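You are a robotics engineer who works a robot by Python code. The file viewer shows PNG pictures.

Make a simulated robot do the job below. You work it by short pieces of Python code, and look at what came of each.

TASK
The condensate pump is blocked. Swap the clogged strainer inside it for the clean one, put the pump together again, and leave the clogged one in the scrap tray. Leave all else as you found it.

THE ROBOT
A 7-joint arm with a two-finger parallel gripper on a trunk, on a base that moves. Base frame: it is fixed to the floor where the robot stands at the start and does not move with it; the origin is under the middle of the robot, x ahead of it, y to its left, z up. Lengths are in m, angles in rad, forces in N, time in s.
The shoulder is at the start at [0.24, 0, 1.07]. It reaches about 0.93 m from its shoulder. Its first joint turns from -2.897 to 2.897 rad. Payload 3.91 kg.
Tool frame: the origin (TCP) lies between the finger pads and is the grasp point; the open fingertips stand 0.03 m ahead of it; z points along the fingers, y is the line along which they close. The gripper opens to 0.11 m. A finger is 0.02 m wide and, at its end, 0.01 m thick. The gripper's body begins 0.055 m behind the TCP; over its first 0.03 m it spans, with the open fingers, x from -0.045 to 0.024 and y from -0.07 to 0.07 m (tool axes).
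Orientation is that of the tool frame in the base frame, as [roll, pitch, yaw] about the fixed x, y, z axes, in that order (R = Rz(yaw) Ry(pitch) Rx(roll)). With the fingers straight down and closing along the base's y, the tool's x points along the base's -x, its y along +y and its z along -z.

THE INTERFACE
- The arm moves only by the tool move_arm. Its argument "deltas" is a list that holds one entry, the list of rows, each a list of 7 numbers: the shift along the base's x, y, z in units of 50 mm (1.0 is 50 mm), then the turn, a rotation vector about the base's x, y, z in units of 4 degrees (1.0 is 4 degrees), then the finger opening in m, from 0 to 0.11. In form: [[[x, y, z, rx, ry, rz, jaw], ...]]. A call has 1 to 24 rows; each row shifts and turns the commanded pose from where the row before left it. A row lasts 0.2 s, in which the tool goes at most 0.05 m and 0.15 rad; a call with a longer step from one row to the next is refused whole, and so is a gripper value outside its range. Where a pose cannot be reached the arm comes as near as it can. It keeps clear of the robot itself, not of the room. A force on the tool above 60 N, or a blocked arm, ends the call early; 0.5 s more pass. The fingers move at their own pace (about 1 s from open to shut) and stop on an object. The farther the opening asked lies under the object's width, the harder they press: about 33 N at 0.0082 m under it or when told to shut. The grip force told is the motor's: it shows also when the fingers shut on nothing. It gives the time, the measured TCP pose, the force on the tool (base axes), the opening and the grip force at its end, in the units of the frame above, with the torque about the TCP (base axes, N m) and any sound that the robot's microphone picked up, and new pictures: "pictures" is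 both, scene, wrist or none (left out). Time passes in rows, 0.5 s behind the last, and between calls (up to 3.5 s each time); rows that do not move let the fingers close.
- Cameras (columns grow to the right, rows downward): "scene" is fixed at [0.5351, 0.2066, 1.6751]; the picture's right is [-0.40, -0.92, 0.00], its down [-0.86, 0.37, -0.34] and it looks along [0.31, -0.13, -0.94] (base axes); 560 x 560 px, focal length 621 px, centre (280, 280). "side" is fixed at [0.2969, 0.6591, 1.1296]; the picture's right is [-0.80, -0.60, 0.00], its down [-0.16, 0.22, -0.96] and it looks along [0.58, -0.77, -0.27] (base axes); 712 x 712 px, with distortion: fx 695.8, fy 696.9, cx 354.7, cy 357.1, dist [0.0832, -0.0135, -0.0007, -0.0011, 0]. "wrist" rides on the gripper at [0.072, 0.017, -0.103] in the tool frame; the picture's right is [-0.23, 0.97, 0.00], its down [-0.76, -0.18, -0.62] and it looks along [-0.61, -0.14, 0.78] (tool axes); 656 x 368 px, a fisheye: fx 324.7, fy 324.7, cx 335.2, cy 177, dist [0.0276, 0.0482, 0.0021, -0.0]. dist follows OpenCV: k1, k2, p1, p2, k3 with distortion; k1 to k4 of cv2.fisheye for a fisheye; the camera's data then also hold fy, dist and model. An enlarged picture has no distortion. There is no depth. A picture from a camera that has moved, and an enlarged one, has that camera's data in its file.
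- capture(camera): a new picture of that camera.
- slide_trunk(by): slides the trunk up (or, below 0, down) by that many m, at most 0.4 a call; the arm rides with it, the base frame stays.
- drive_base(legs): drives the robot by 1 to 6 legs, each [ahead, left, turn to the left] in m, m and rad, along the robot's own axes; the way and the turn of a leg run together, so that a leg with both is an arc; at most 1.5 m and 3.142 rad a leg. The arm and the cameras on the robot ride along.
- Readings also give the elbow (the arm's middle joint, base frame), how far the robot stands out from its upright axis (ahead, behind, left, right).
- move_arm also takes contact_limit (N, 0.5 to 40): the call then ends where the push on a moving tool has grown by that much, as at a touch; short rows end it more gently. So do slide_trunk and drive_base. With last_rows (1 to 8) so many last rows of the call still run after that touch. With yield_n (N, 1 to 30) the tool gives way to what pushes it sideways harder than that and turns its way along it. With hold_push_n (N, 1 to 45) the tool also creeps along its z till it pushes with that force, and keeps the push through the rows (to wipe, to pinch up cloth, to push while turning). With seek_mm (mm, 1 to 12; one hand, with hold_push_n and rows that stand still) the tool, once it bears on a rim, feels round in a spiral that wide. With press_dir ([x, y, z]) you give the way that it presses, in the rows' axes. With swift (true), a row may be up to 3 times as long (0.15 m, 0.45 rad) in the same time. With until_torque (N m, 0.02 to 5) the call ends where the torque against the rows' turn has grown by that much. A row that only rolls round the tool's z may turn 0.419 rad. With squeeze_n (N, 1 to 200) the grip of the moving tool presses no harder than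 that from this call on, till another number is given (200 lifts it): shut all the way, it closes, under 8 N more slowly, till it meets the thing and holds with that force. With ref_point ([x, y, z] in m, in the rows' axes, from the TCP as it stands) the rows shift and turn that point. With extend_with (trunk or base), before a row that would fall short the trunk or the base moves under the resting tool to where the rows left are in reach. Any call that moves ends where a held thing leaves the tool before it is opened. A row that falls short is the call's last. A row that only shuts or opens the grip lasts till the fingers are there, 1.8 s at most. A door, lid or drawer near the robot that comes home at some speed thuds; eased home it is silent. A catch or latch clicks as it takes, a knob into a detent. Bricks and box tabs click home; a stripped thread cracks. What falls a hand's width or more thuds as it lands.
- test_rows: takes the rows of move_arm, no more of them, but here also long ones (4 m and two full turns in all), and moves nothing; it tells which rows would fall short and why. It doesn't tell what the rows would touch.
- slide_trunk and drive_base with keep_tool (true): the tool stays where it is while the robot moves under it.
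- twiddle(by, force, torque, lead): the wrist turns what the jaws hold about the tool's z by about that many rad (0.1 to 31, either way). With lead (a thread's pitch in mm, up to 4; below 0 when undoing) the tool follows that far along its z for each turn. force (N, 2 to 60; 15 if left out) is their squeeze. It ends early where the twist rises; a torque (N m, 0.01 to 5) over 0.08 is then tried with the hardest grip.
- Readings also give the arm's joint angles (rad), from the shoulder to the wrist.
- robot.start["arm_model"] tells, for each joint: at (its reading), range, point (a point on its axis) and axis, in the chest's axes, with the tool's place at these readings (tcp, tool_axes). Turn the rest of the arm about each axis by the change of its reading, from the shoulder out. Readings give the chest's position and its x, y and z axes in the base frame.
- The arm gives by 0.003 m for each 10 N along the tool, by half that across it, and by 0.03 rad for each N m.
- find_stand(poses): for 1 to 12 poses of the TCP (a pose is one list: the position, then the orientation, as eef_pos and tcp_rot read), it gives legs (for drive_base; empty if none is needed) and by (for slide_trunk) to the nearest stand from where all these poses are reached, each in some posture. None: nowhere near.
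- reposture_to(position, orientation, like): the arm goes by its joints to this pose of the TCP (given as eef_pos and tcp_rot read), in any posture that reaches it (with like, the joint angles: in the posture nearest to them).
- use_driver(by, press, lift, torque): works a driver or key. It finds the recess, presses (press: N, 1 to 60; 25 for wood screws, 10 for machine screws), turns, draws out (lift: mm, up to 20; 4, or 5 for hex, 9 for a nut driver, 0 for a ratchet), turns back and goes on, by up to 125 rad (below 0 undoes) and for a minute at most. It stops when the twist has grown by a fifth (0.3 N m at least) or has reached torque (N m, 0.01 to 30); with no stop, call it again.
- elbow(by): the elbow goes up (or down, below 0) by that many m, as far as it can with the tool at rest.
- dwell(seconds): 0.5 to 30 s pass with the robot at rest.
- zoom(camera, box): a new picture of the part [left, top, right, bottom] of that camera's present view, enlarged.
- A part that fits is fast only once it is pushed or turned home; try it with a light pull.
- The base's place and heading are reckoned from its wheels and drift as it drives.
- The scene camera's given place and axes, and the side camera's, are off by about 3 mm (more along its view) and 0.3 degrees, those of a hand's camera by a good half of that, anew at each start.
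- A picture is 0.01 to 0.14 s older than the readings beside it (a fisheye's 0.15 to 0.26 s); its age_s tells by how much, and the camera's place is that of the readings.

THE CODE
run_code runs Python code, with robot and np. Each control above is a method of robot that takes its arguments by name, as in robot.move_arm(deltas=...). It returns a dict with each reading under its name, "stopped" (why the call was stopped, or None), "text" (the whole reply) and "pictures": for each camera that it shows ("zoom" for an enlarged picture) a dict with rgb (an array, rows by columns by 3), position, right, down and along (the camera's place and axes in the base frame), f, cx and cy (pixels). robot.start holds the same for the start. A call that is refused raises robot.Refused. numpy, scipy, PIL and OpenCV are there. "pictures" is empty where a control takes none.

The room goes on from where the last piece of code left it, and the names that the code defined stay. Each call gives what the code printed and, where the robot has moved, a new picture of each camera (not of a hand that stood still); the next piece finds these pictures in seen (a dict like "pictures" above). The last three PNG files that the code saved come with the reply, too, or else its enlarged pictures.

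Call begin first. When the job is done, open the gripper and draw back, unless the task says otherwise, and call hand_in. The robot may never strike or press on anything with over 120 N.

Request:
begin()

```text
The code runs in /workdir/runs/start0.
clock: 0.0
eef_pos: [0.5803, -0.2375, 1.04]
tcp_rot: [3.141, -0.001, -3.141]
ft_force: [-0.4, 0.4, 0.7]
ft_torque: [0.01, 0.0, 0.0]
gripper_width: 0.11
finger_force: 0.1
joint angles: [1.607, 1.7, -1.178, 1.986, -1.283, 1.871, -2.693]
elbow: [0.2584, -0.3542, 1.1295]
trunk travel left (down, up): [-0.585, 0.098]
robot x, y, heading: [0.0026, 0.0015, -0.002]
stands out: [0.63, 0.34, 0.34, 0.424]
chest position: [0.1395, 0.0001, 1.0703]
chest axes: [[1.0, 0.0, 0.0], [0.0, 1.0, 0.0], [0.0, 0.0, 1.0]]
at 0 s; pictures: scene, wrist, side
```

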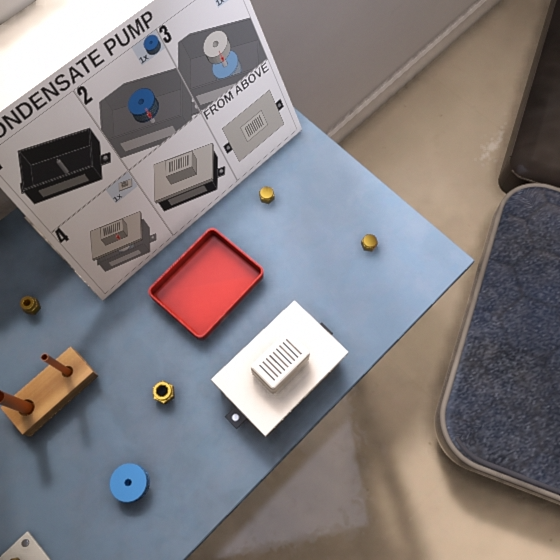

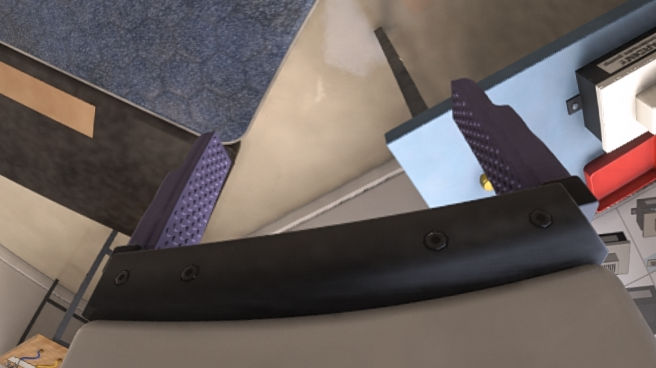

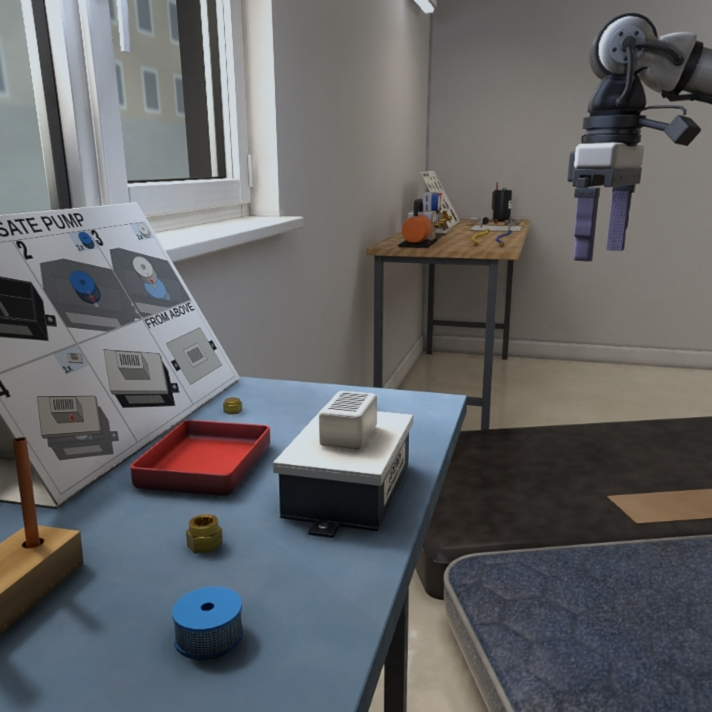

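```python
from PIL import Image
def save(p,name):
    Image.fromarray(np.asarray(p['rgb']).astype(np.uint8)).save(name)
print(robot.start.keys())
print(robot.start['arm_model'])
r=robot.zoom(camera='scene',box=[0,0,310,310]); save(r['pictures']['zoom'],'a.png'); print(r['pictures']['zoom']['rgb'].shape)
r=robot.zoom(camera='side',box=[0,190,260,510]); save(r['pictures']['zoom'],'b.png')
r=robot.zoom(camera='scene',box=[200,285,360,445]); save(r['pictures']['zoom'],'c.png')
print(r['text'])
```

```text
dict_keys(['stopped', 'text', 'clock', 'eef_pos', 'tcp_rot', 'ft_force', 'ft_torque', 'gripper_width', 'finger_force', 'joint angles', 'elbow', 'trunk travel left (down, up)', 'robot x, y, heading', 'stands out', 'chest position', 'chest axes', 'pictures', 'arm_model'])
{'at': [1.60745, 1.69943, -1.1781, 1.98688, -1.28352, 1.87064, -2.69269], 'range': [[-2.86234, 2.86234], [-1.15192, 2.16421], [-2.56563, 2.56563], [0.03491, 2.56563], [-2.86234, 2.86234], [-2.00713, 2.00713], [-3.00197, 3.00197]], 'point': [[0.1, 0.0, 0.1], [0.1, 0.0, 0.0], [0.0961, -0.107, 0.0139], [0.1196, -0.3562, 0.0596], [0.2308, -0.3403, 0.1032], [0.4415, -0.2388, 0.1755], [0.4415, -0.2388, 0.1055]], 'axis': [[0.0, 0.0, -1.0], [-0.9993, 0.0366, 0.0], [-0.0363, -0.9911, 0.1283], [-0.3781, 0.1325, 0.9162], [0.8608, 0.4145, 0.2954], [-0.4338, 0.901, 0.0], [0.0, 0.0, -1.0]], 'slides': [False, False, False, False, False, False, False], 'tcp': [0.4415, -0.2388, -0.0295], 'tool_axes': [[-1.0, 0.0002, 0.0], [0.0002, 1.0, 0.0], [0.0, 0.0, -1.0]]}
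(560, 560, 3)
3.50 times; it has an f, cx and cy of its own
at 0 s; pictures: a.png, b.png, c.png
```

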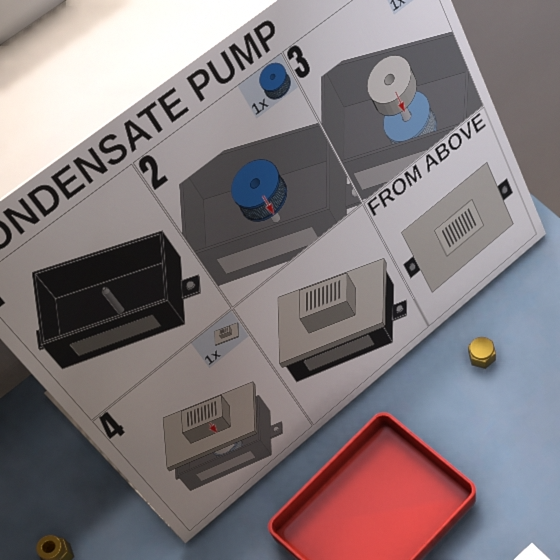

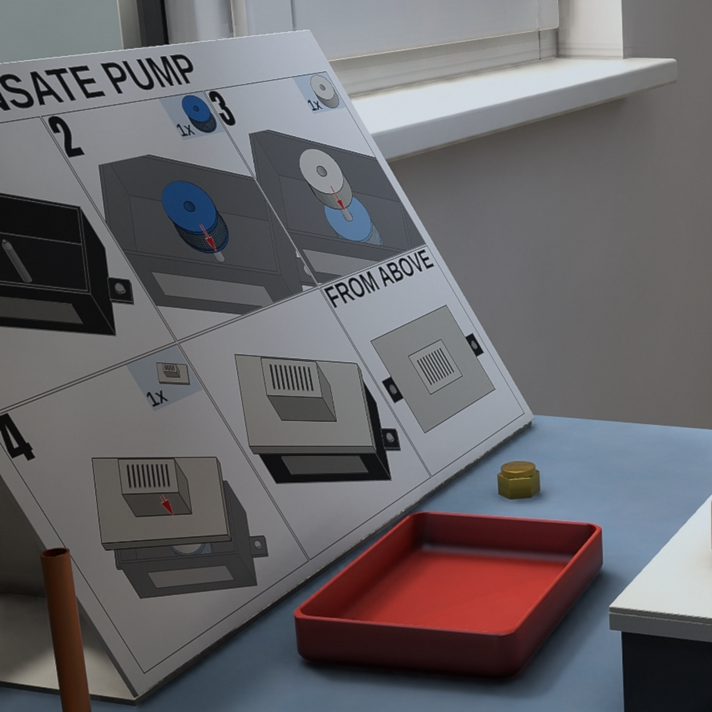

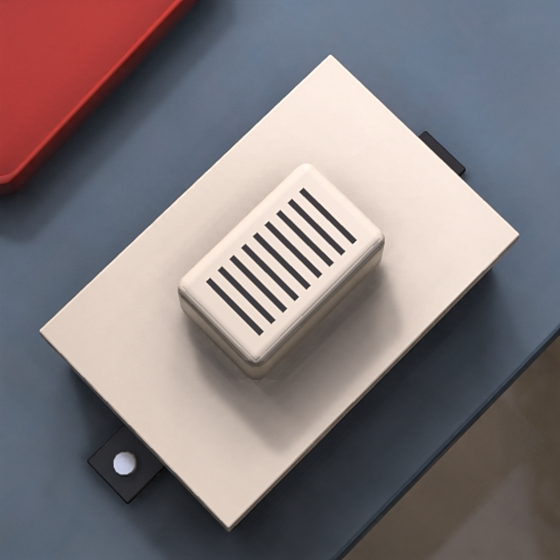

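```python
r=robot.zoom(camera='scene',box=[90,10,280,200]); save(r['pictures']['zoom'],'a.png')
r=robot.zoom(camera='side',box=[260,370,440,550]); save(r['pictures']['zoom'],'b.png'); zs_pump=r['pictures']['zoom']
r=robot.zoom(camera='side',box=[150,550,270,670]); save(r['pictures']['zoom'],'c.png'); zs_str=r['pictures']['zoom']
print({k:v for k,v in zs_pump.items() if k!='rgb'})
for c,p in robot.start['pictures'].items(): print(c,{k:v for k,v in p.items() if k!='rgb'})
```

```text
{'position': array([0.2969, 0.6591, 1.1296]), 'right': array([-0.8016, -0.5979,  0.    ]), 'down': array([-0.1625,  0.2178, -0.9624]), 'along': array([ 0.5754, -0.7714, -0.2717]), 'f': 2755.8, 'cx': 374.3, 'cy': -48.9, 'age_s': 0.062}
scene {'position': array([0.5351, 0.2066, 1.6751]), 'right': array([-0.3964, -0.9181,  0.    ]), 'down': array([-0.8637,  0.3729, -0.3391]), 'along': array([ 0.3114, -0.1344, -0.9407]), 'f': 621.1, 'cx': 280.0, 'cy': 280.0, 'age_s': 0.054}
wrist {'position': array([ 0.5099, -0.2224,  1.1431]), 'right': array([0.2261, 0.9741, 0.001 ]), 'down': array([ 0.7619, -0.1775,  0.6229]), 'along': array([ 0.6069, -0.14  , -0.7823]), 'f': 324.7, 'cx': 335.2, 'cy': 177.0, 'fy': 324.7, 'dist': array([ 0.0276,  0.0482,  0.0021, -0.    ]), 'model': 'fisheye', 'age_s': 0.162}
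side {'position': array([0.2969, 0.6591, 1.1296]), 'right': array([-0.8016, -0.5979,  0.    ]), 'down': array([-0.1625,  0.2178, -0.9624]), 'along': array([ 0.5754, -0.7714, -0.2717]), 'f': 695.8, 'cx': 354.7, 'cy': 357.1, 'fy': 696.9, 'dist': array([ 0.0832, -0.0135, -0.0007, -0.0011,  0.    ]), 'model': 'radial', 'age_s': 0.062}
at 0 s; pictures: a.png, b.png, c.png
```

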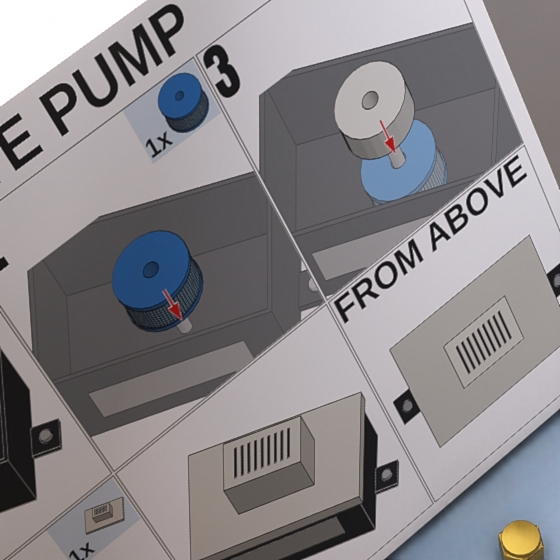

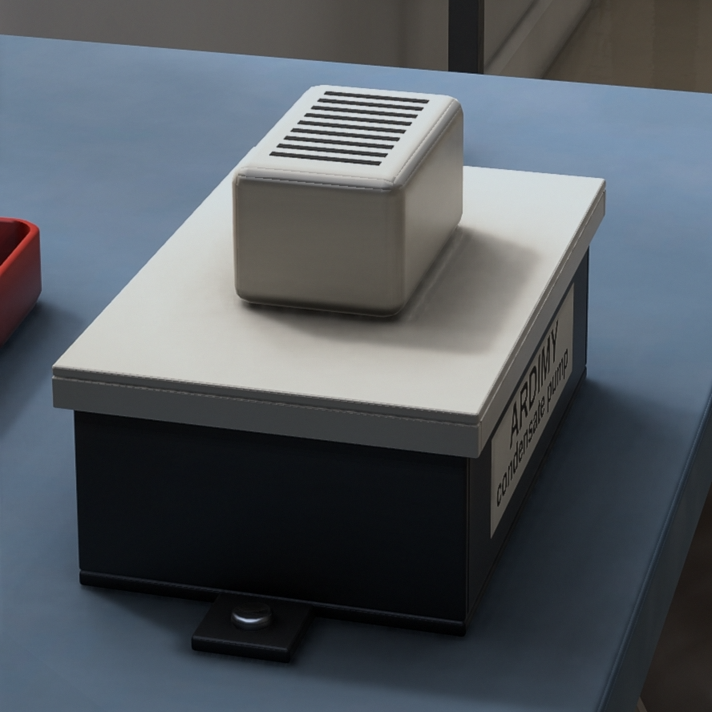

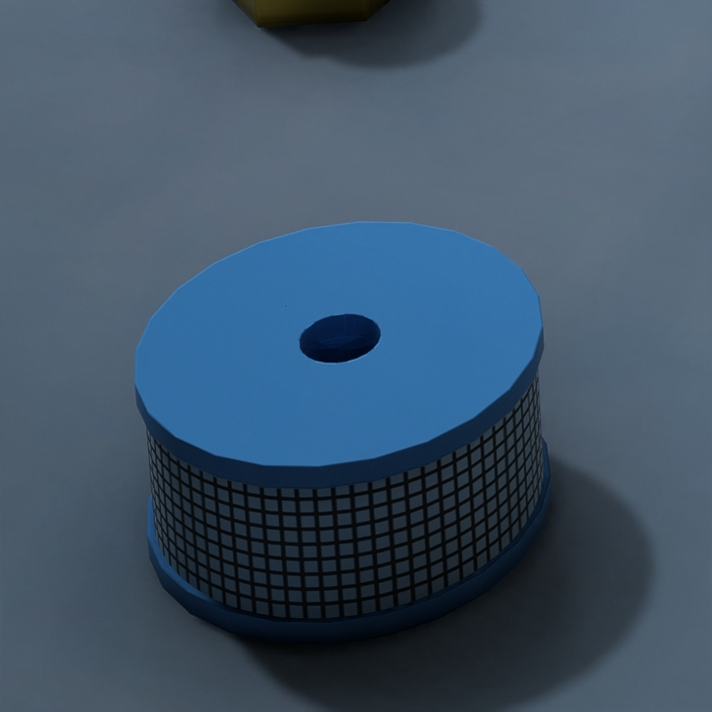

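```python
import cv2
from scipy.spatial.transform import Rotation as Rot
def ray(p,u,v):
    f=p['f']; fy=p.get('fy',f)
    m=p.get('model')
    K=np.array([[f,0,p['cx']],[0,fy,p['cy']],[0,0,1.]])
    pt=np.array([[[u,v]]],float)
    if m=='fisheye': x,y=cv2.fisheye.undistortPoints(pt,K,np.array(p['dist'],float))[0,0]
    elif m=='radial': x,y=cv2.undistortPoints(pt,K,np.array(p['dist'],float))[0,0]
    else: x,y=(u-p['cx'])/f,(v-p['cy'])/fy
    d=np.array(p['along'])+x*np.array(p['right'])+y*np.array(p['down'])
    return np.array(p['position'],float),d/np.linalg.norm(d)
def proj(p,P):
    d=np.array(P,float)-p['position']
    c=np.array([d@p['right'],d@p['down'],d@p['along']])
    f=p['f']; fy=p.get('fy',f); m=p.get('model')
    K=np.array([[f,0,p['cx']],[0,fy,p['cy']],[0,0,1.]])
    if m=='fisheye': return cv2.fisheye.projectPoints(c.reshape(1,1,3),np.zeros(3),np.zeros(3),K,np.array(p['dist'],float))[0].ravel()
    if m=='radial': return cv2.projectPoints(c.reshape(1,1,3),np.zeros(3),np.zeros(3),K,np.array(p['dist'],float))[0].ravel()
    return np.array([p['cx']+f*c[0]/c[2],p['cy']+fy*c[1]/c[2]])
def tri(*obs):
    A=np.zeros((3,3));b=np.zeros(3);rs=[]
    for p,u,v in obs:
        o,d=ray(p,u,v);M=np.eye(3)-np.outer(d,d);A+=M;b+=M@o;rs.append((o,M))
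    P=np.linalg.solve(A,b)
    return P,[round(float(np.linalg.norm(M@(P-o)))*1000,1) for o,M in rs]
def onz(p,u,v,z):
    o,d=ray(p,u,v); return o+d*(z-o[2])/d[2]
np.set_printoptions(precision=4,suppress=True)
def Z(cam,box,name=None):
    p=robot.zoom(camera=cam,box=[int(b) for b in box])['pictures']['zoom']
    if name: save(p,name)
    return p
zc_pump=Z('scene',[200,285,360,445])
zc_str=Z('scene',[82,436,176,530],'a.png')
for a,b in [((40,331),(53,367)),((229,529),(480,416)),((519,236),(605,179)),((124,462),(251,612)),((128,503),(290,648)),((88,461),(192,638))]:
    print(tri((zc_pump,*a),(zs_pump,*b)))
S=robot.start['pictures']
print('str',tri((S['scene'],128,482.5),(zs_str,340,338)))
print('table corner',tri((S['scene'],473,262),(S['side'],466,396)))
```

```text
(array([0.7122, 0.2283, 0.861 ]), [0.2, 0.2])
(array([0.6169, 0.1912, 0.8614]), [0.4, 0.4])
(array([0.6737, 0.0475, 0.8622]), [0.0, 0.0])
(array([0.662 , 0.218 , 0.8094]), [0.5, 0.5])
(array([0.6471, 0.2225, 0.8073]), [0.5, 0.5])
(array([0.6686, 0.2311, 0.8063]), [0.2, 0.2])
str (array([0.637 , 0.3772, 0.8266]), [0.6, 0.6])
table corner (array([ 0.735 , -0.196 ,  0.8042]), [0.4, 0.4])
at 0 s; pictures: a.png
```

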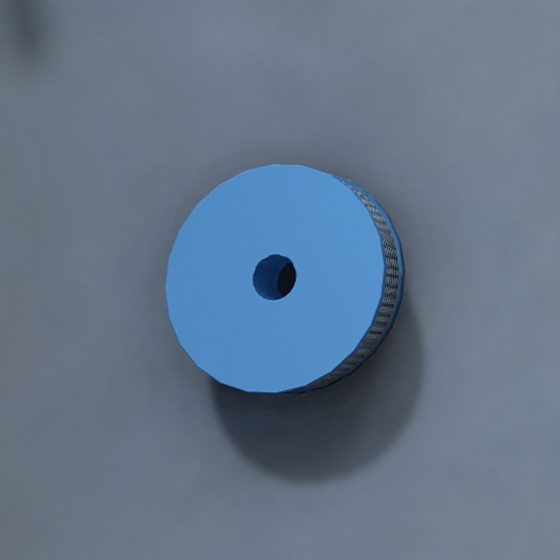

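```python
P,_=tri((zc_str,274.5,276.5),(zs_str,340,338)); print('str top',P,_); STR0=P
zt=P[2]
pts=[onz(zc_str,u,v,zt) for u,v in [(165,285),(385,270),(275,164),(275,393)]]
print(pts,np.linalg.norm(pts[0]-pts[1]),np.linalg.norm(pts[2]-pts[3]))
print('hole',np.linalg.norm(onz(zc_str,252,277,zt)-onz(zc_str,297,276,zt)))
C=[onz(zc_pump,u,v,0.8615) for u,v in [(40,331),(229,529),(519,236),(331,55)]]
print(C); LIDC=np.mean(C,0); print('lid c',LIDC)
for i in range(4):
    d=C[(i+1)%4]-C[i]; print(np.linalg.norm(d),np.degrees(np.arctan2(d[1],d[0])))
# vent slots ends
for a,b in [((207,281),(270,155)),((262,335),(380,163)),((303,188),(324,92)),((356,240),(428,100))]:
    print('slot',tri((zc_pump,*a),(zs_pump,*b)))
print('tray',[onz(S['scene'],u,v,0.825) for u,v in [(149,292),(201,339),(265,271),(212,227)]])
print('tray tri',tri((S['scene'],201,338),(S['side'],231,474)),tri((S['scene'],150,292),(S['side'],131,467)))
for n,(u,v) in dict(nut=(163,391),cap1=(266,194),cap2=(369,242),nut2=(30,303),wood1=(97,374),wood2=(27,436),wood3=(73,347),board1=(104,298),board2=(301,130),edge1=(186,559),edge2=(473,262),sheet=(30,532)).items():
    print(n,onz(S['scene'],u,v,0.81))
print('board top', tri((S['scene'],250,0),(S['side'],136,203)))
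```

```text
str top [0.6371 0.3771 0.8265] [0.6, 0.6]
[array([0.6453, 0.4   , 0.8265]), array([0.6293, 0.3549, 0.8265]), array([0.6599, 0.3698, 0.8265]), array([0.6147, 0.3851, 0.8265])] 0.0478367968160605 0.04767696830397481
hole 0.009802690193326842
[array([0.7123, 0.2285, 0.8615]), array([0.6172, 0.1914, 0.8615]), array([0.6738, 0.0474, 0.8615]), array([0.7687, 0.084 , 0.8615])]
lid c [0.693  0.1378 0.8615]
0.10200442972053936 -158.71812321714603
0.15478071832499796 -68.5667544829359
0.10168189795481293 21.09569274354178
0.1551106191673346 111.31358619299324
slot (array([0.6972, 0.1653, 0.8985]), [0.1, 0.1])
slot (array([0.6712, 0.1549, 0.899 ]), [0.0, 0.0])
slot (array([0.7153, 0.1198, 0.8987]), [0.2, 0.2])
slot (array([0.6895, 0.1098, 0.899 ]), [0.1, 0.1])
tray [array([0.8746, 0.2662, 0.825 ]), array([0.7796, 0.2222, 0.825 ]), array([0.8381, 0.0997, 0.825 ]), array([0.9346, 0.1453, 0.825 ])]
tray tri (array([0.7791, 0.2208, 0.8282]), [1.1, 1.1]) (array([0.8742, 0.2655, 0.8264]), [0.9, 0.9])
nut [0.7353 0.2975 0.81  ]
cap1 [0.9609 0.0466 0.81  ]
cap2 [ 0.8242 -0.065   0.81  ]
nut2 [0.9335 0.4325 0.81  ]
wood1 [0.7945 0.3745 0.81  ]
wood2 [0.7509 0.4876 0.81  ]
wood3 [0.8452 0.3941 0.81  ]
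board1 [0.898  0.3309 0.81  ]
board2 [ 1.0454 -0.0508  0.81  ]
edge1 [0.522  0.3428 0.81  ]
edge2 [ 0.7333 -0.1935  0.81  ]
sheet [0.6318 0.5166 0.81  ]
board top (array([1.1171, 0.0234, 1.0623]), [26.2, 26.2])
at 0 s; pictures: none, as the robot has not moved
```

```python
TH=np.radians(21.3)
E1=np.array([np.cos(TH),np.sin(TH),0]);E2=np.array([-np.sin(TH),np.cos(TH),0]);EZ=np.array([0,0,1.])
O=np.array([0.693,0.1378,0])
def W(a,b,z): return O+a*E1+b*E2+z*EZ
def T(P): d=np.array(P)-O; return np.array([d@E1,d@E2,d[2]])
R0=np.diag([-1.,1,-1])
def RY(th): return Rot.from_rotvec([0,0,th]).as_matrix()@R0
RW=RY(TH)
last=robot.start; JAW=0.11
def pose(r=None):
    r=r or last
    return np.array(r['eef_pos']),Rot.from_euler('xyz',r['tcp_rot']).as_matrix()
def rep(r):
    p,R=pose(r)
    e=Rot.from_matrix(R@RW.T).as_rotvec()
    f=np.array(r['ft_force'])
    print('T',T(p),'rot',np.degrees(e).round(2),'F(e1,e2,z)',np.array([f@E1,f@E2,f[2]]).round(1),'tq',r['ft_torque'],'w',r['gripper_width'],'gf',r['finger_force'],'stop',r['stopped'], [ (k,r[k]) for k in r if 'sound' in k or 'mean' in k])
def mkrows(P,R=None,jaw=None,step=0.03,rstep=0.1):
    p,Rc=pose()
    d=np.array(P)-p
    rv=Rot.from_matrix((RW if R is None else R)@Rc.T).as_rotvec()
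    n=int(max(1,np.ceil(np.linalg.norm(d)/step),np.ceil(np.linalg.norm(rv)/rstep)))
    return [list(d/n/0.05)+list(np.degrees(rv)/n/4)+[JAW if jaw is None else jaw] for i in range(n)]
def mv(rows,**kw):
    global last,JAW
    for i in range(0,len(rows),24):
        last=robot.move_arm(deltas=[[[float(x) for x in r] for r in rows[i:i+24]]],**kw)
        if last['stopped']: break
    JAW=rows[-1][6]
    rep(last); return last
def go(P,R=None,jaw=None,step=0.03,rstep=0.1,**kw):
    return mv(mkrows(P,R,jaw,step,rstep),**kw)
def rel(a,b,z,step=0.01,jaw=None,**kw):
    d=a*E1+b*E2+z*EZ; n=int(max(1,np.ceil(np.linalg.norm(d)/step-1e-9)))
    return mv([list(d/n/0.05)+[0,0,0,JAW if jaw is None else jaw]]*n,**kw)
def grip(j,n=1,**kw): return mv([[0,0,0,0,0,0,j]]*n,**kw)
rows=mkrows(W(0,0,1.0))
print(robot.test_rows(deltas=[[[float(x) for x in r] for r in rows]])['text'])
r=mv(rows); print(r['text'])
```

```text
every row is in reach
T [ 0.0001 -0.0024  0.999 ] rot [ 0.    0.25 -0.35] F(e1,e2,z) [0.5 0.5 0. ] tq [0.0, 0.02, 0.03] w 0.11 gf 0.2 stop None []
clock: 3.3
eef_pos: [0.694, 0.1356, 0.999]
tcp_rot: [3.14, -0.004, -2.776]
ft_force: [0.3, 0.7, 0.0]
ft_torque: [0.0, 0.02, 0.03]
gripper_width: 0.11
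finger_force: 0.2
joint angles: [0.672, 1.883, -1.456, 1.836, -1.237, 1.599, -2.321]
elbow: [0.5266, -0.1864, 1.183]
joints allow a turn about the tool's z of: [5.411, -0.698]
trunk travel left (down, up): [-0.585, 0.098]
robot x, y, heading: [0.0026, 0.0015, -0.002]
stands out: [0.742, 0.34, 0.34, 0.34]
chest position: [0.1398, -0.0007, 1.0689]
chest axes: [[1.0, -0.0001, 0.0], [0.0001, 1.0, 0.0001], [0.0, -0.0001, 1.0]]
at 3 s; pictures: scene, wrist, side
```

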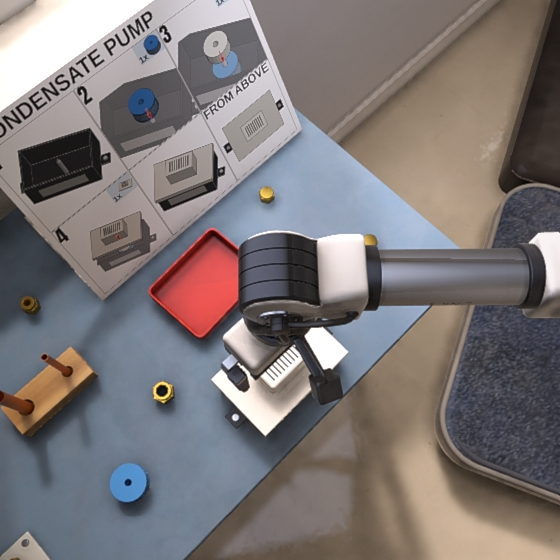

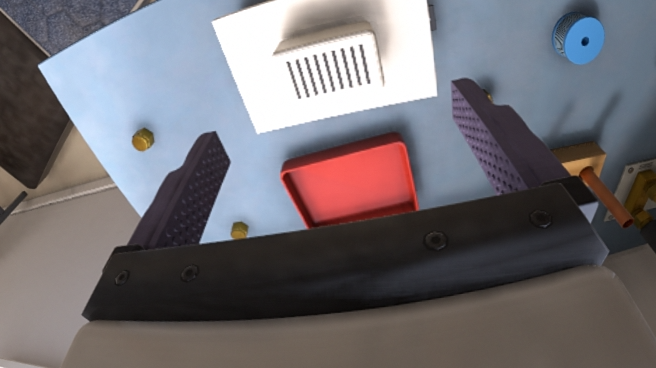

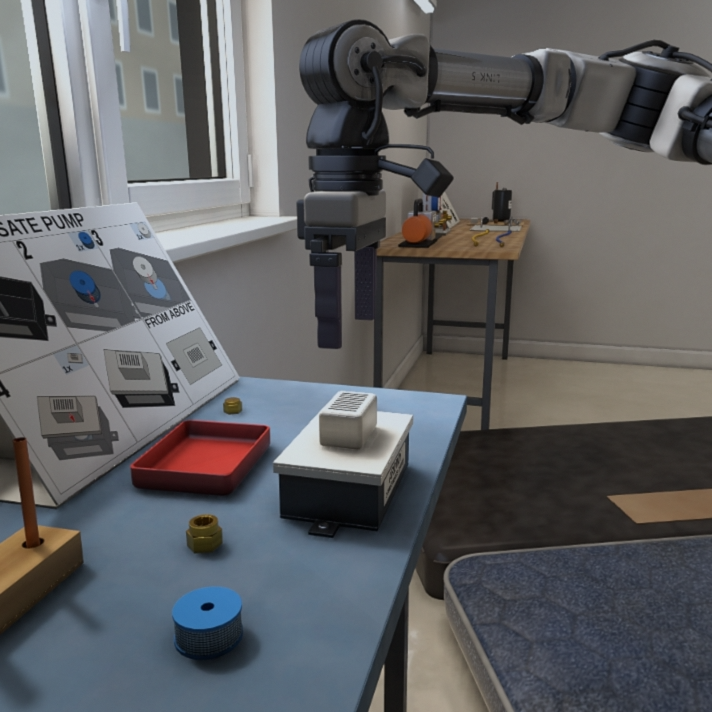

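```python
from PIL import ImageDraw
def mark(p,pts,name,scale=1,col=(255,0,0)):
    im=Image.fromarray(np.asarray(p['rgb']).astype(np.uint8))
    im=im.resize((im.width*scale,im.height*scale),Image.LANCZOS); d=ImageDraw.Draw(im)
    for P in pts:
        u,v=(proj(p,P)+0.5)*scale
        d.line([u-5,v,u+5,v],fill=col); d.line([u,v-5,u,v+5],fill=col)
    im.save(name)
r=grip(0.11,2)
print(r['text'])
w=robot.capture(camera='wrist')['pictures']['wrist']; w_hi=w
slots=[[0.6972,0.1653,0.8988],[0.6712,0.1549,0.8988],[0.7153,0.1198,0.8988],[0.6895,0.1098,0.8988]]
mark(w,C+slots+[STR0],'a.png',2)
def tips(r=None):
    p,R=pose(r); wd=(r or last)['gripper_width']
    return [p+R@np.array([sx*0.01,sy*(wd/2+t),0.03]) for sx in(-1,1) for sy in (-1,1) for t in (0,0.01)]
z=Z('side',[270,230,420,380]); mark(z,tips(),'b.png')
z=Z('scene',[200,320,294,414]); mark(z,tips(),'c.png')
```

```text
T [-0.     -0.0022  0.9994] rot [ 0.11 -0.02 -0.12] F(e1,e2,z) [-0.2 -0.2  0.2] tq [-0.01, 0.01, -0.02] w 0.11 gf 0.0 stop None [('mean force', [0.37, 0.28, -0.04])]
clock: 3.9
eef_pos: [0.6938, 0.1357, 0.9994]
tcp_rot: [3.14, 0.001, -2.772]
ft_force: [-0.1, -0.2, 0.2]
mean force: [0.37, 0.28, -0.04]
ft_torque: [-0.01, 0.01, -0.02]
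gripper_width: 0.11
finger_force: 0.0
joint angles: [0.674, 1.881, -1.454, 1.838, -1.239, 1.597, -2.321]
elbow: [0.5266, -0.1864, 1.183]
joints allow a turn about the tool's z of: [5.411, -0.698]
trunk travel left (down, up): [-0.585, 0.098]
robot x, y, heading: [0.0026, 0.0015, -0.002]
stands out: [0.742, 0.34, 0.34, 0.34]
chest position: [0.1398, -0.0006, 1.0689]
chest axes: [[1.0, 0.0, 0.0], [0.0, 1.0, 0.0], [0.0, 0.0, 1.0]]
at 4 s; pictures: scene, wrist, side, a.png, b.png, c.png
```

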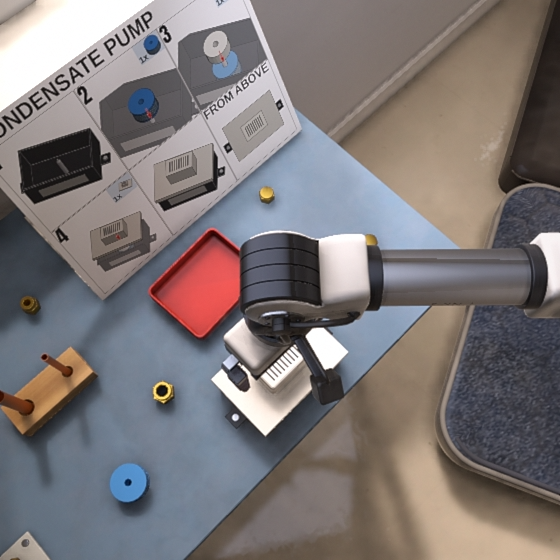

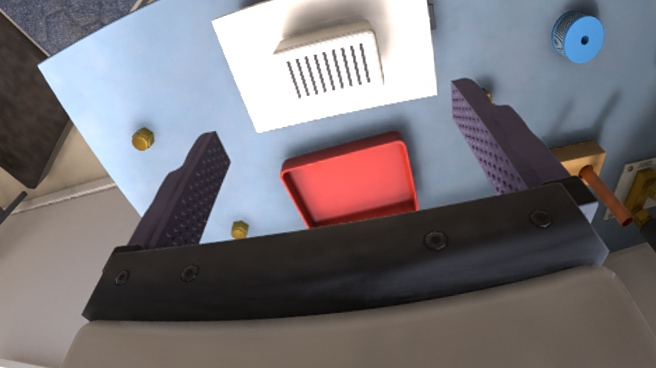

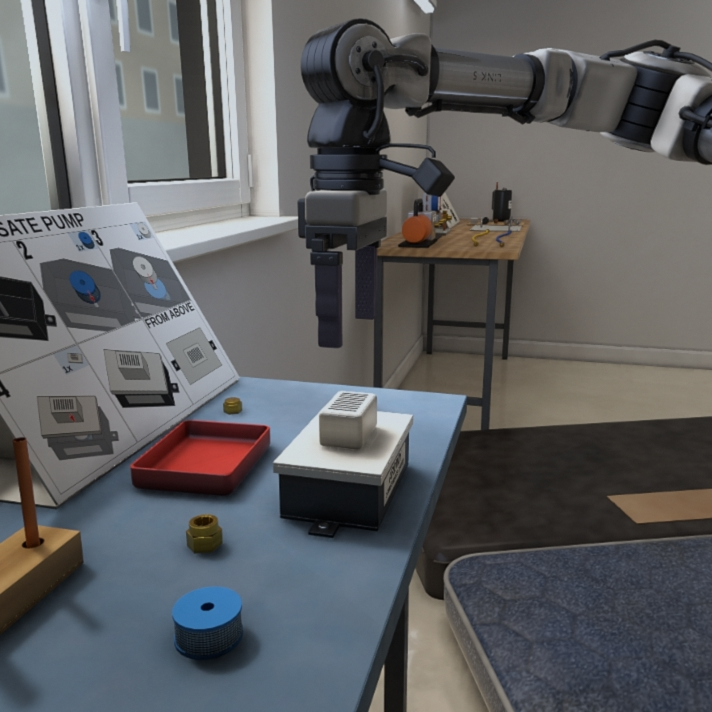

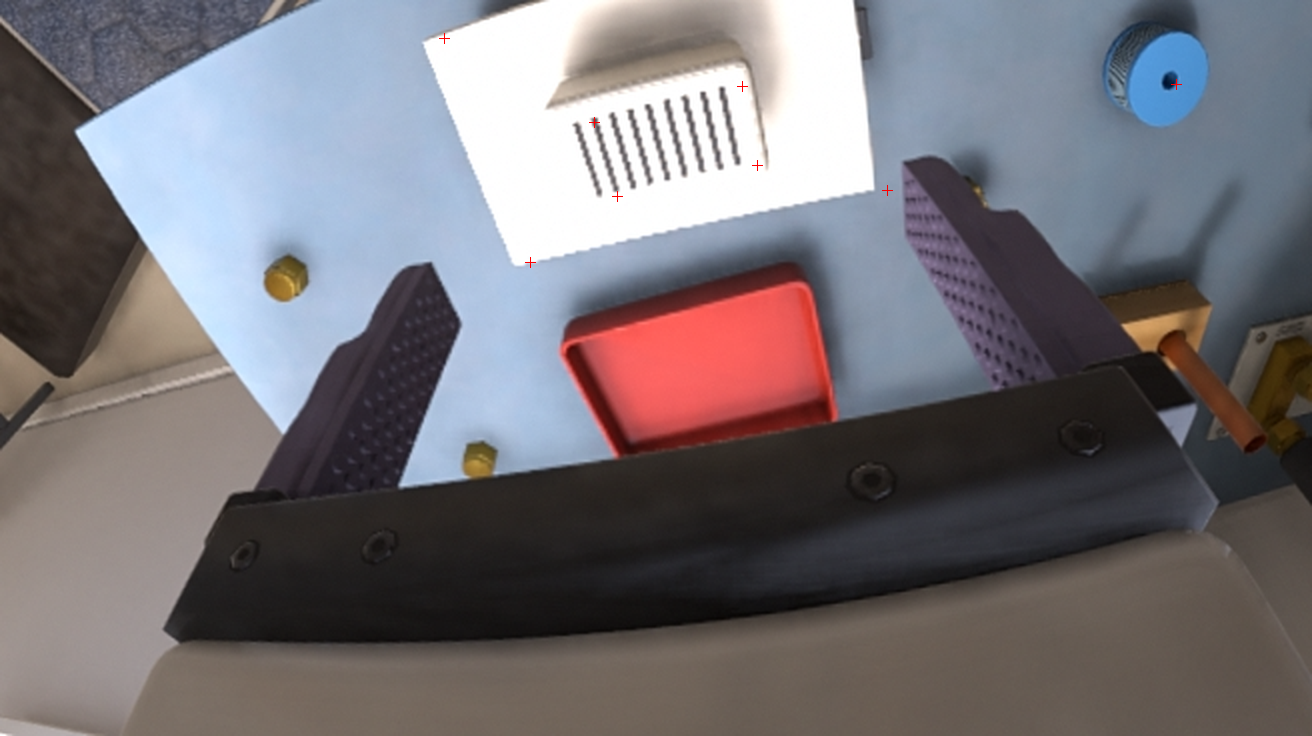

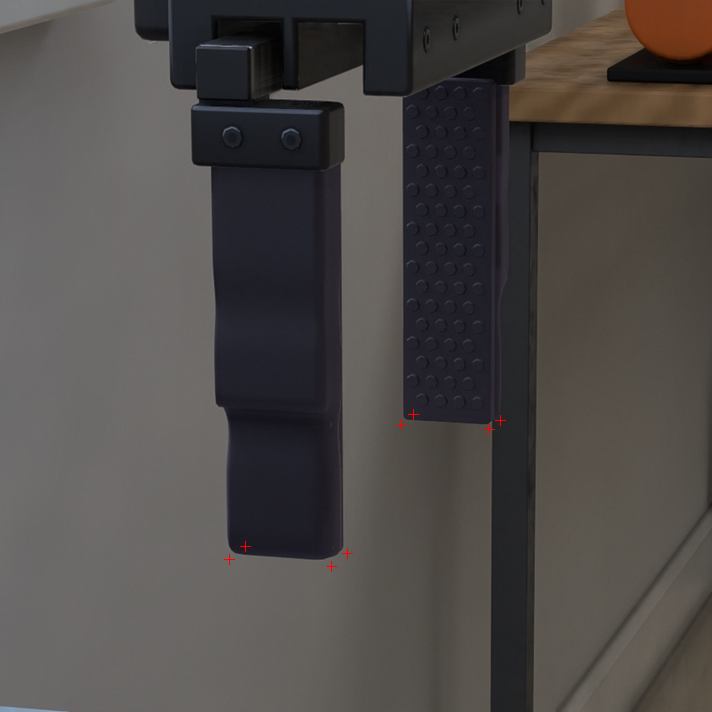

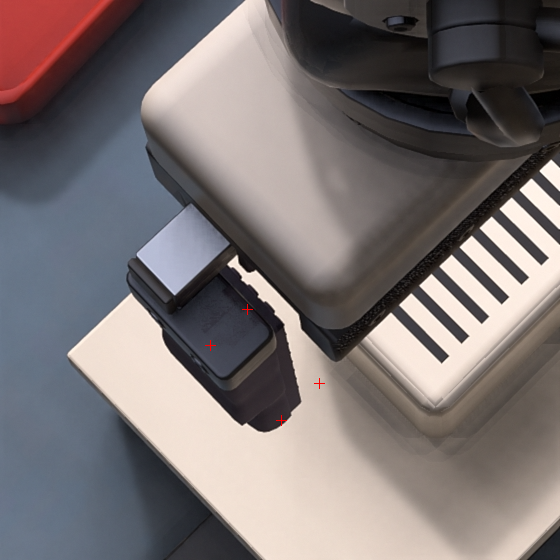

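```python
zw=Z('wrist',[200,0,450,140],'a.png'); print(zw['rgb'].shape,{k:v for k,v in zw.items() if k!='rgb'})
for a,b in [((575,123),(324,92)),((600,197),(324,92)),((575,123),(428,100)),((723,88),(380,163)),((738,165),(270,155)),((424,42),(605,179))]:
    P,e=tri((w,a[0]/2-.5,a[1]/2-.5),(zs_pump,*b)); print(T(P),e)
P,e=tri((w,1170/2-.5,80/2-.5),(zs_str,340,338)); print(T(P),e,T(STR0))
print([T(s) for s in slots])
```

```text
(656, 656, 3) {'position': array([0.6201, 0.1251, 1.1037]), 'right': array([-0.1388,  0.9903,  0.0003]), 'down': array([0.7745, 0.1084, 0.6232]), 'along': array([ 0.617 ,  0.0866, -0.7822]), 'f': 741.6, 'cx': 357.0, 'cy': 604.2, 'age_s': 0.172}
[ 0.0011 -0.0299  0.8947] [14.6, 14.6]
[ 0.0153 -0.0313  0.8961] [1.1, 1.1]
[-0.013  -0.0316  0.8964] [1.1, 1.1]
[-0.0134  0.018   0.8966] [1.0, 1.0]
[0.0147 0.0178 0.8957] [1.1, 1.1]
[-0.0505 -0.0863  0.8588] [1.2, 1.2]
[0.0341 0.2411 0.8244] [1.2, 1.2] [0.0348 0.2432 0.8265]
[array([0.0139, 0.0241, 0.8988]), array([-0.0141,  0.0239,  0.8988]), array([ 0.0142, -0.0249,  0.8988]), array([-0.0134, -0.0248,  0.8988])]
at 4 s; pictures: a.png
```

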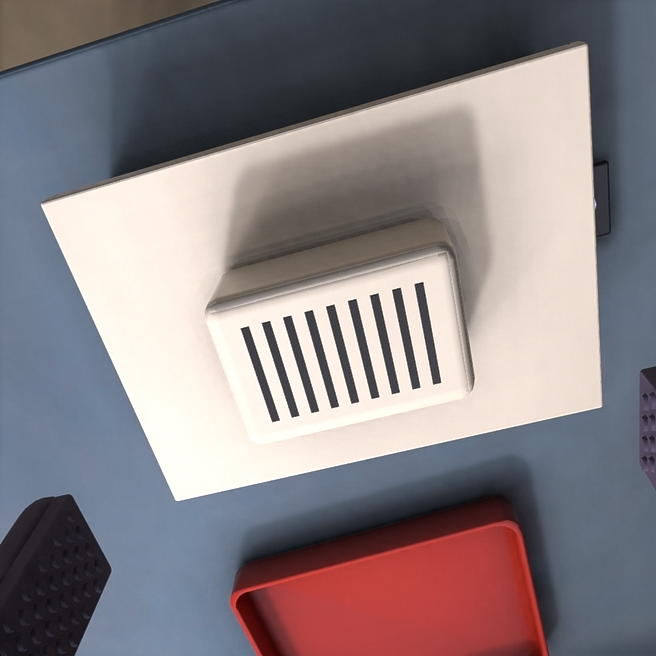

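```python
go(W(0.0005,-0.005,0.94),step=0.02)
go(W(0.0005,-0.005,0.897),step=0.01,contact_limit=6)
go(W(0.0005,-0.005,0.897),jaw=0.085); grip(0.085,2)
zw=Z('wrist',[200,20,480,300],'a.png')
z=Z('side',[260,340,440,520],'b.png')
```

```text
T [-0.0002 -0.0061  0.9409] rot [0.   0.06 0.28] F(e1,e2,z) [-0.2  0.4 -0.2] tq [0.0, 0.02, 0.0] w 0.11 gf 0.1 stop None []
T [ 0.0008 -0.0027  0.8953] rot [-0.01  0.12 -0.18] F(e1,e2,z) [ 0.1 -0.7 -0.4] tq [-0.01, 0.05, 0.01] w 0.11 gf 0.0 stop None []
T [ 0.0006 -0.0055  0.8972] rot [-0.01  0.12 -0.18] F(e1,e2,z) [-0.9 -0.2  0.4] tq [-0.02, 0.01, -0.01] w 0.0848 gf 0.1 stop None []
T [ 0.0006 -0.0055  0.8971] rot [-0.01  0.12 -0.18] F(e1,e2,z) [-0.3  0.4  0.5] tq [0.01, -0.01, 0.02] w 0.0848 gf 0.1 stop None [('mean force', [0.17, -0.08, 0.22])]
at 10 s; pictures: scene, wrist, side, a.png, b.png
```

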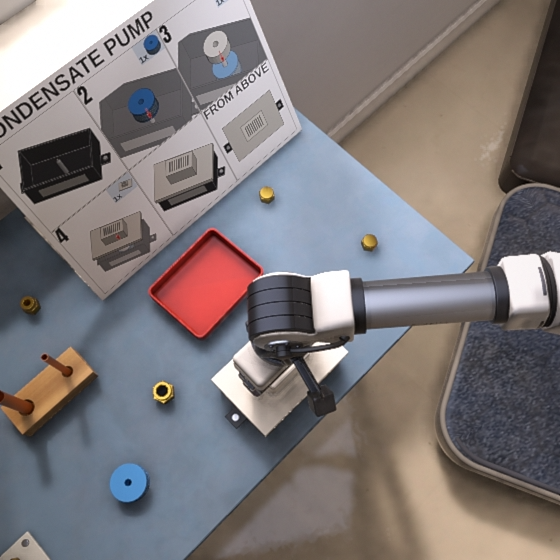

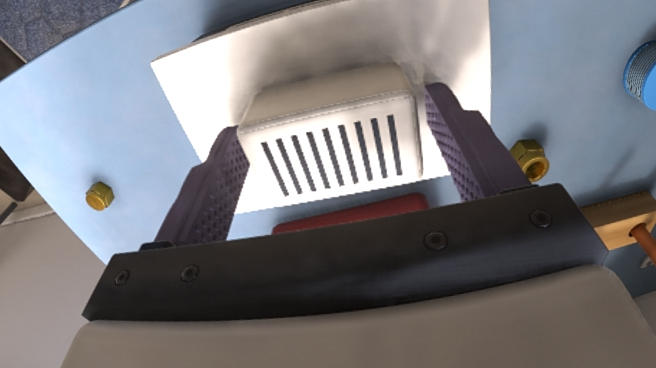

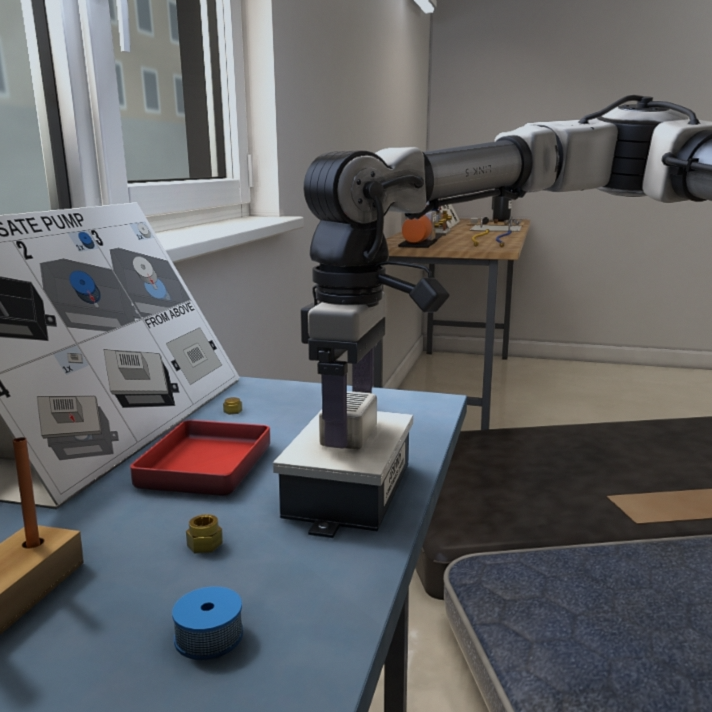

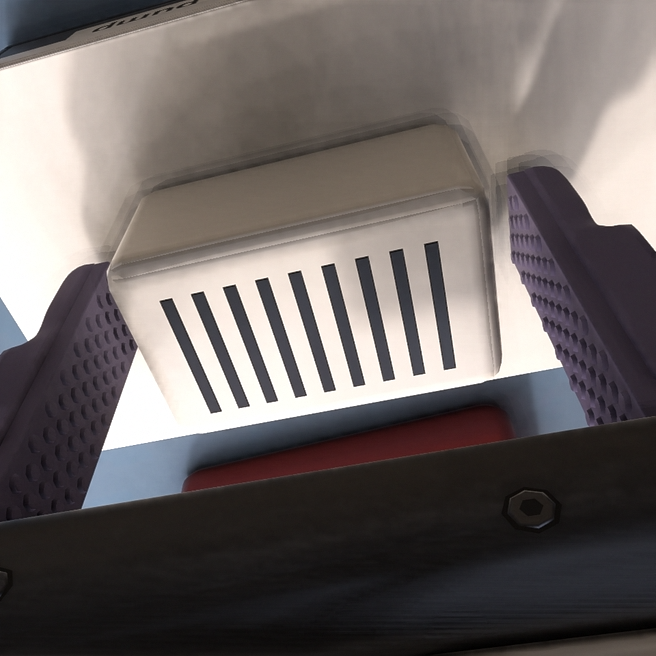

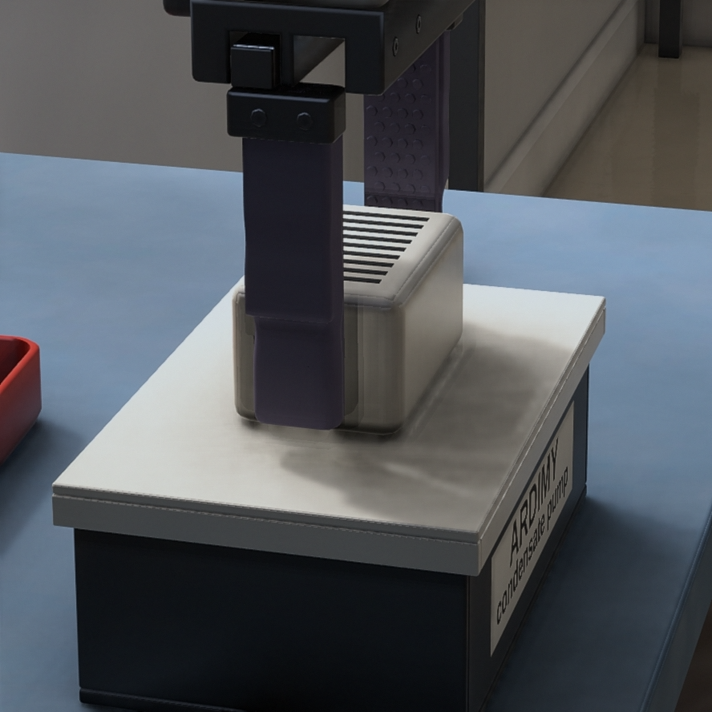

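```python
for a,b in [((215,412),(324,92)),((167,300),(428,100)),((432,242),(380,163)),((449,368),(270,155))]:
    P,e=tri((zw,*a),(zs_pump,*b)); print(T(P),e)
r=grip(0.0,1,squeeze_n=25)
r=grip(0.0,3)
print(r['text'])
```

```text
[ 0.0156 -0.0311  0.8959] [0.9, 0.9]
[-0.0131 -0.0304  0.8966] [1.0, 1.0]
[-0.0135  0.0185  0.8965] [1.1, 1.1]
[0.0151 0.0183 0.8958] [0.7, 0.7]
T [ 0.0005 -0.0049  0.8971] rot [ 0.09 -0.15 -0.12] F(e1,e2,z) [ 0.3 -0.4 -0.5] tq [0.25, 0.07, 0.02] w 0.0698 gf 23.3 stop None [('mean force', [0.01, 0.33, 0.04])]
T [ 0.0005 -0.0049  0.8971] rot [ 0.09 -0.15 -0.12] F(e1,e2,z) [ 0.2  0.9 -0.5] tq [0.05, 0.31, 0.1] w 0.0698 gf 22.6 stop None [('mean force', [-0.02, 0.77, 0.26])]
clock: 11.7
eef_pos: [0.6953, 0.1334, 0.8971]
tcp_rot: [3.141, 0.003, -2.772]
ft_force: [-0.1, 0.9, -0.5]
mean force: [-0.02, 0.77, 0.26]
ft_torque: [0.05, 0.31, 0.1]
gripper_width: 0.0698
finger_force: 22.6
joint angles: [0.668, 1.759, -1.618, 1.904, -1.41, 1.464, -2.29]
elbow: [0.5387, -0.1925, 1.1325]
joints allow a turn about the tool's z of: [5.411, -0.698]
trunk travel left (down, up): [-0.585, 0.098]
robot x, y, heading: [0.0026, 0.0015, -0.002]
stands out: [0.743, 0.34, 0.34, 0.34]
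chest position: [0.1398, -0.0006, 1.0689]
chest axes: [[1.0, 0.0, 0.0], [0.0, 1.0, 0.0], [0.0, 0.0, 1.0]]
at 12 s; pictures: scene, wrist, side
```

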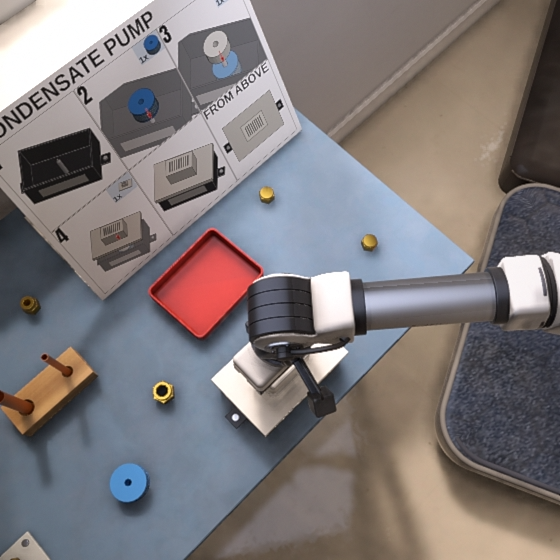

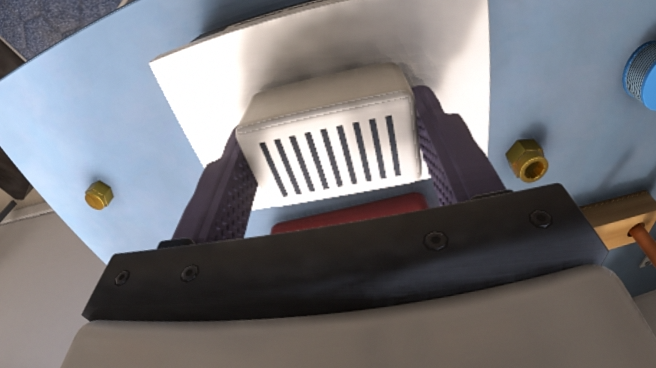

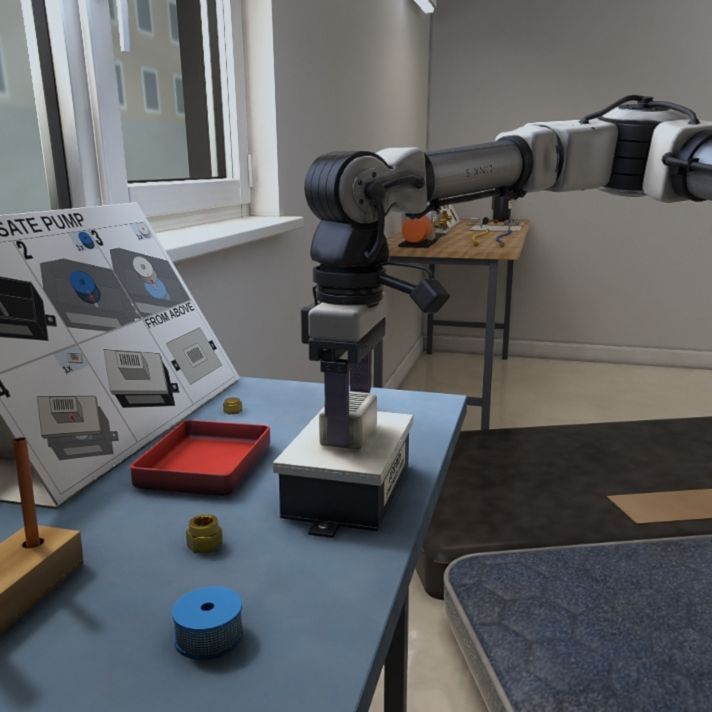

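```python
LID_POSE=pose()
z_lid0=Z('side',[260,340,440,520])
rel(0,0,0.015,step=0.003,contact_limit=15)
if not last['stopped']:
    rel(0,0,0.055,step=0.008)
    grip(0.0,3)
z=Z('side',[260,340,440,520],'b.png')
```

```text
T [ 0.0012 -0.0063  0.9125] rot [-0.02 -0.19 -0.12] F(e1,e2,z) [ 0.2 -0.5 -2.8] tq [0.01, -0.02, 0.0] w 0.0698 gf 23.1 stop None []
T [ 0.0011 -0.0051  0.9656] rot [ 0.09 -0.15 -0.12] F(e1,e2,z) [ 0.  -0.2 -2.6] tq [-0.02, 0.01, 0.03] w 0.0698 gf 23.0 stop None []
T [ 0.0011 -0.0052  0.9659] rot [ 0.09 -0.15 -0.12] F(e1,e2,z) [ 0.3  0.2 -2. ] tq [0.03, 0.01, -0.04] w 0.0698 gf 23.2 stop None [('mean force', [0.03, -0.12, -2.88])]
at 16 s; pictures: scene, wrist, side, b.png
```

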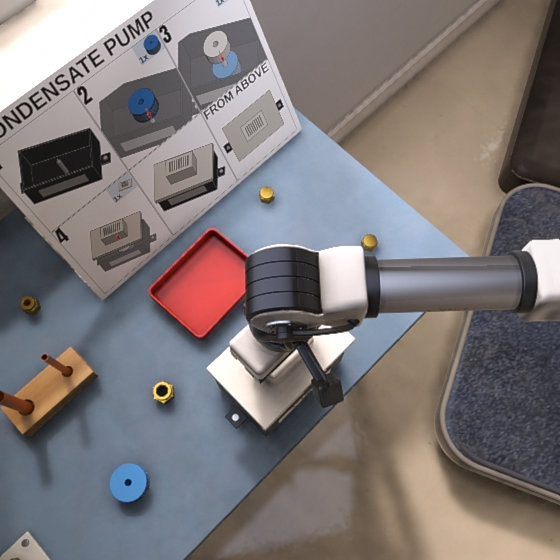

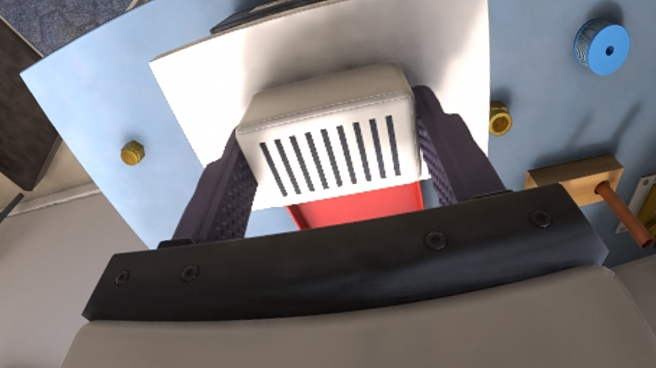

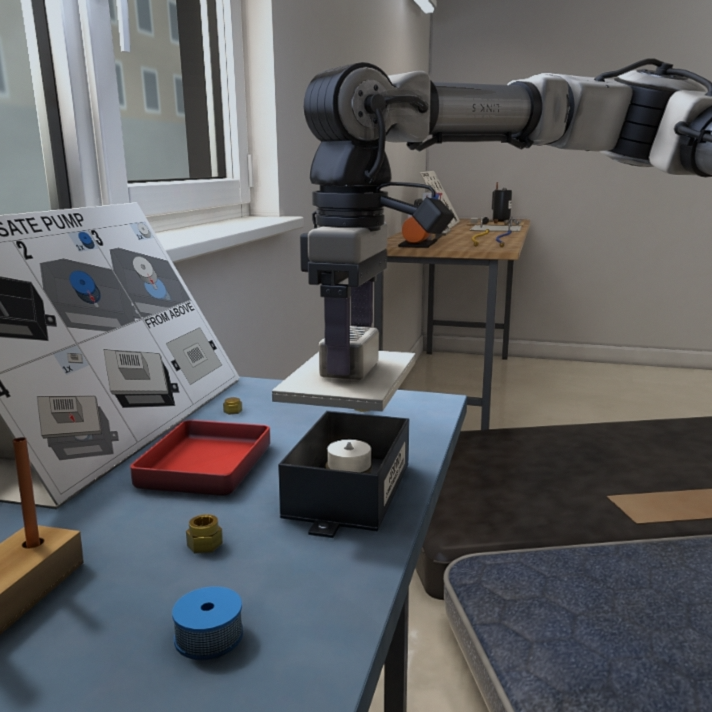

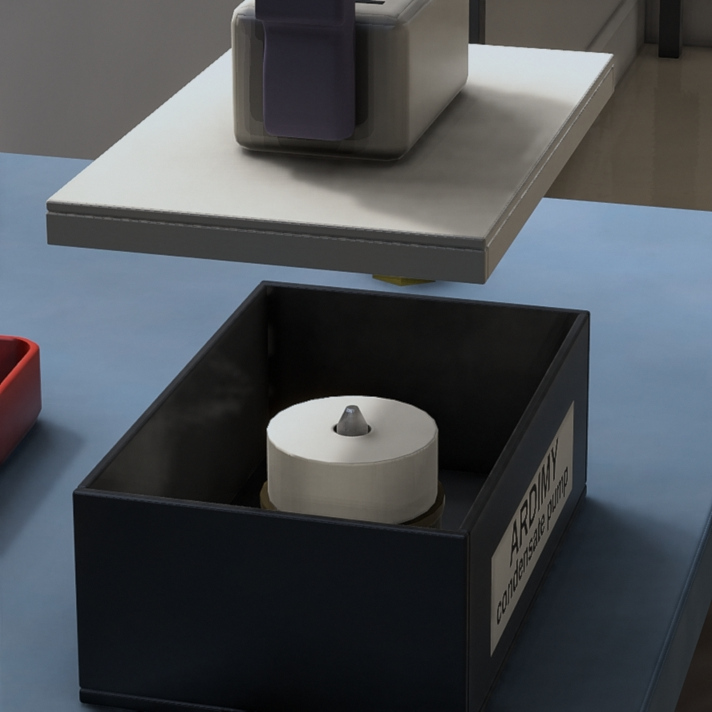

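```python
go(W(-0.029,-0.200,0.965),step=0.02)
go(W(-0.029,-0.200,0.885),step=0.012)
zc_in=Z('scene',[230,320,324,414],'a.png')
zs_in=Z('side',[290,400,410,520],'b.png')
```

```text
T [-0.0297 -0.1999  0.9673] rot [-0.38  0.1  -0.18] F(e1,e2,z) [ 0.2 -0.1 -2. ] tq [-0.01, 0.01, -0.01] w 0.0698 gf 23.0 stop None []
T [-0.0274 -0.2004  0.8841] rot [ 0.17 -0.18  0.51] F(e1,e2,z) [-0.4  0.1 -2.7] tq [0.02, 0.02, 0.02] w 0.0698 gf 22.6 stop None []
at 20 s; pictures: scene, wrist, side, a.png, b.png
```

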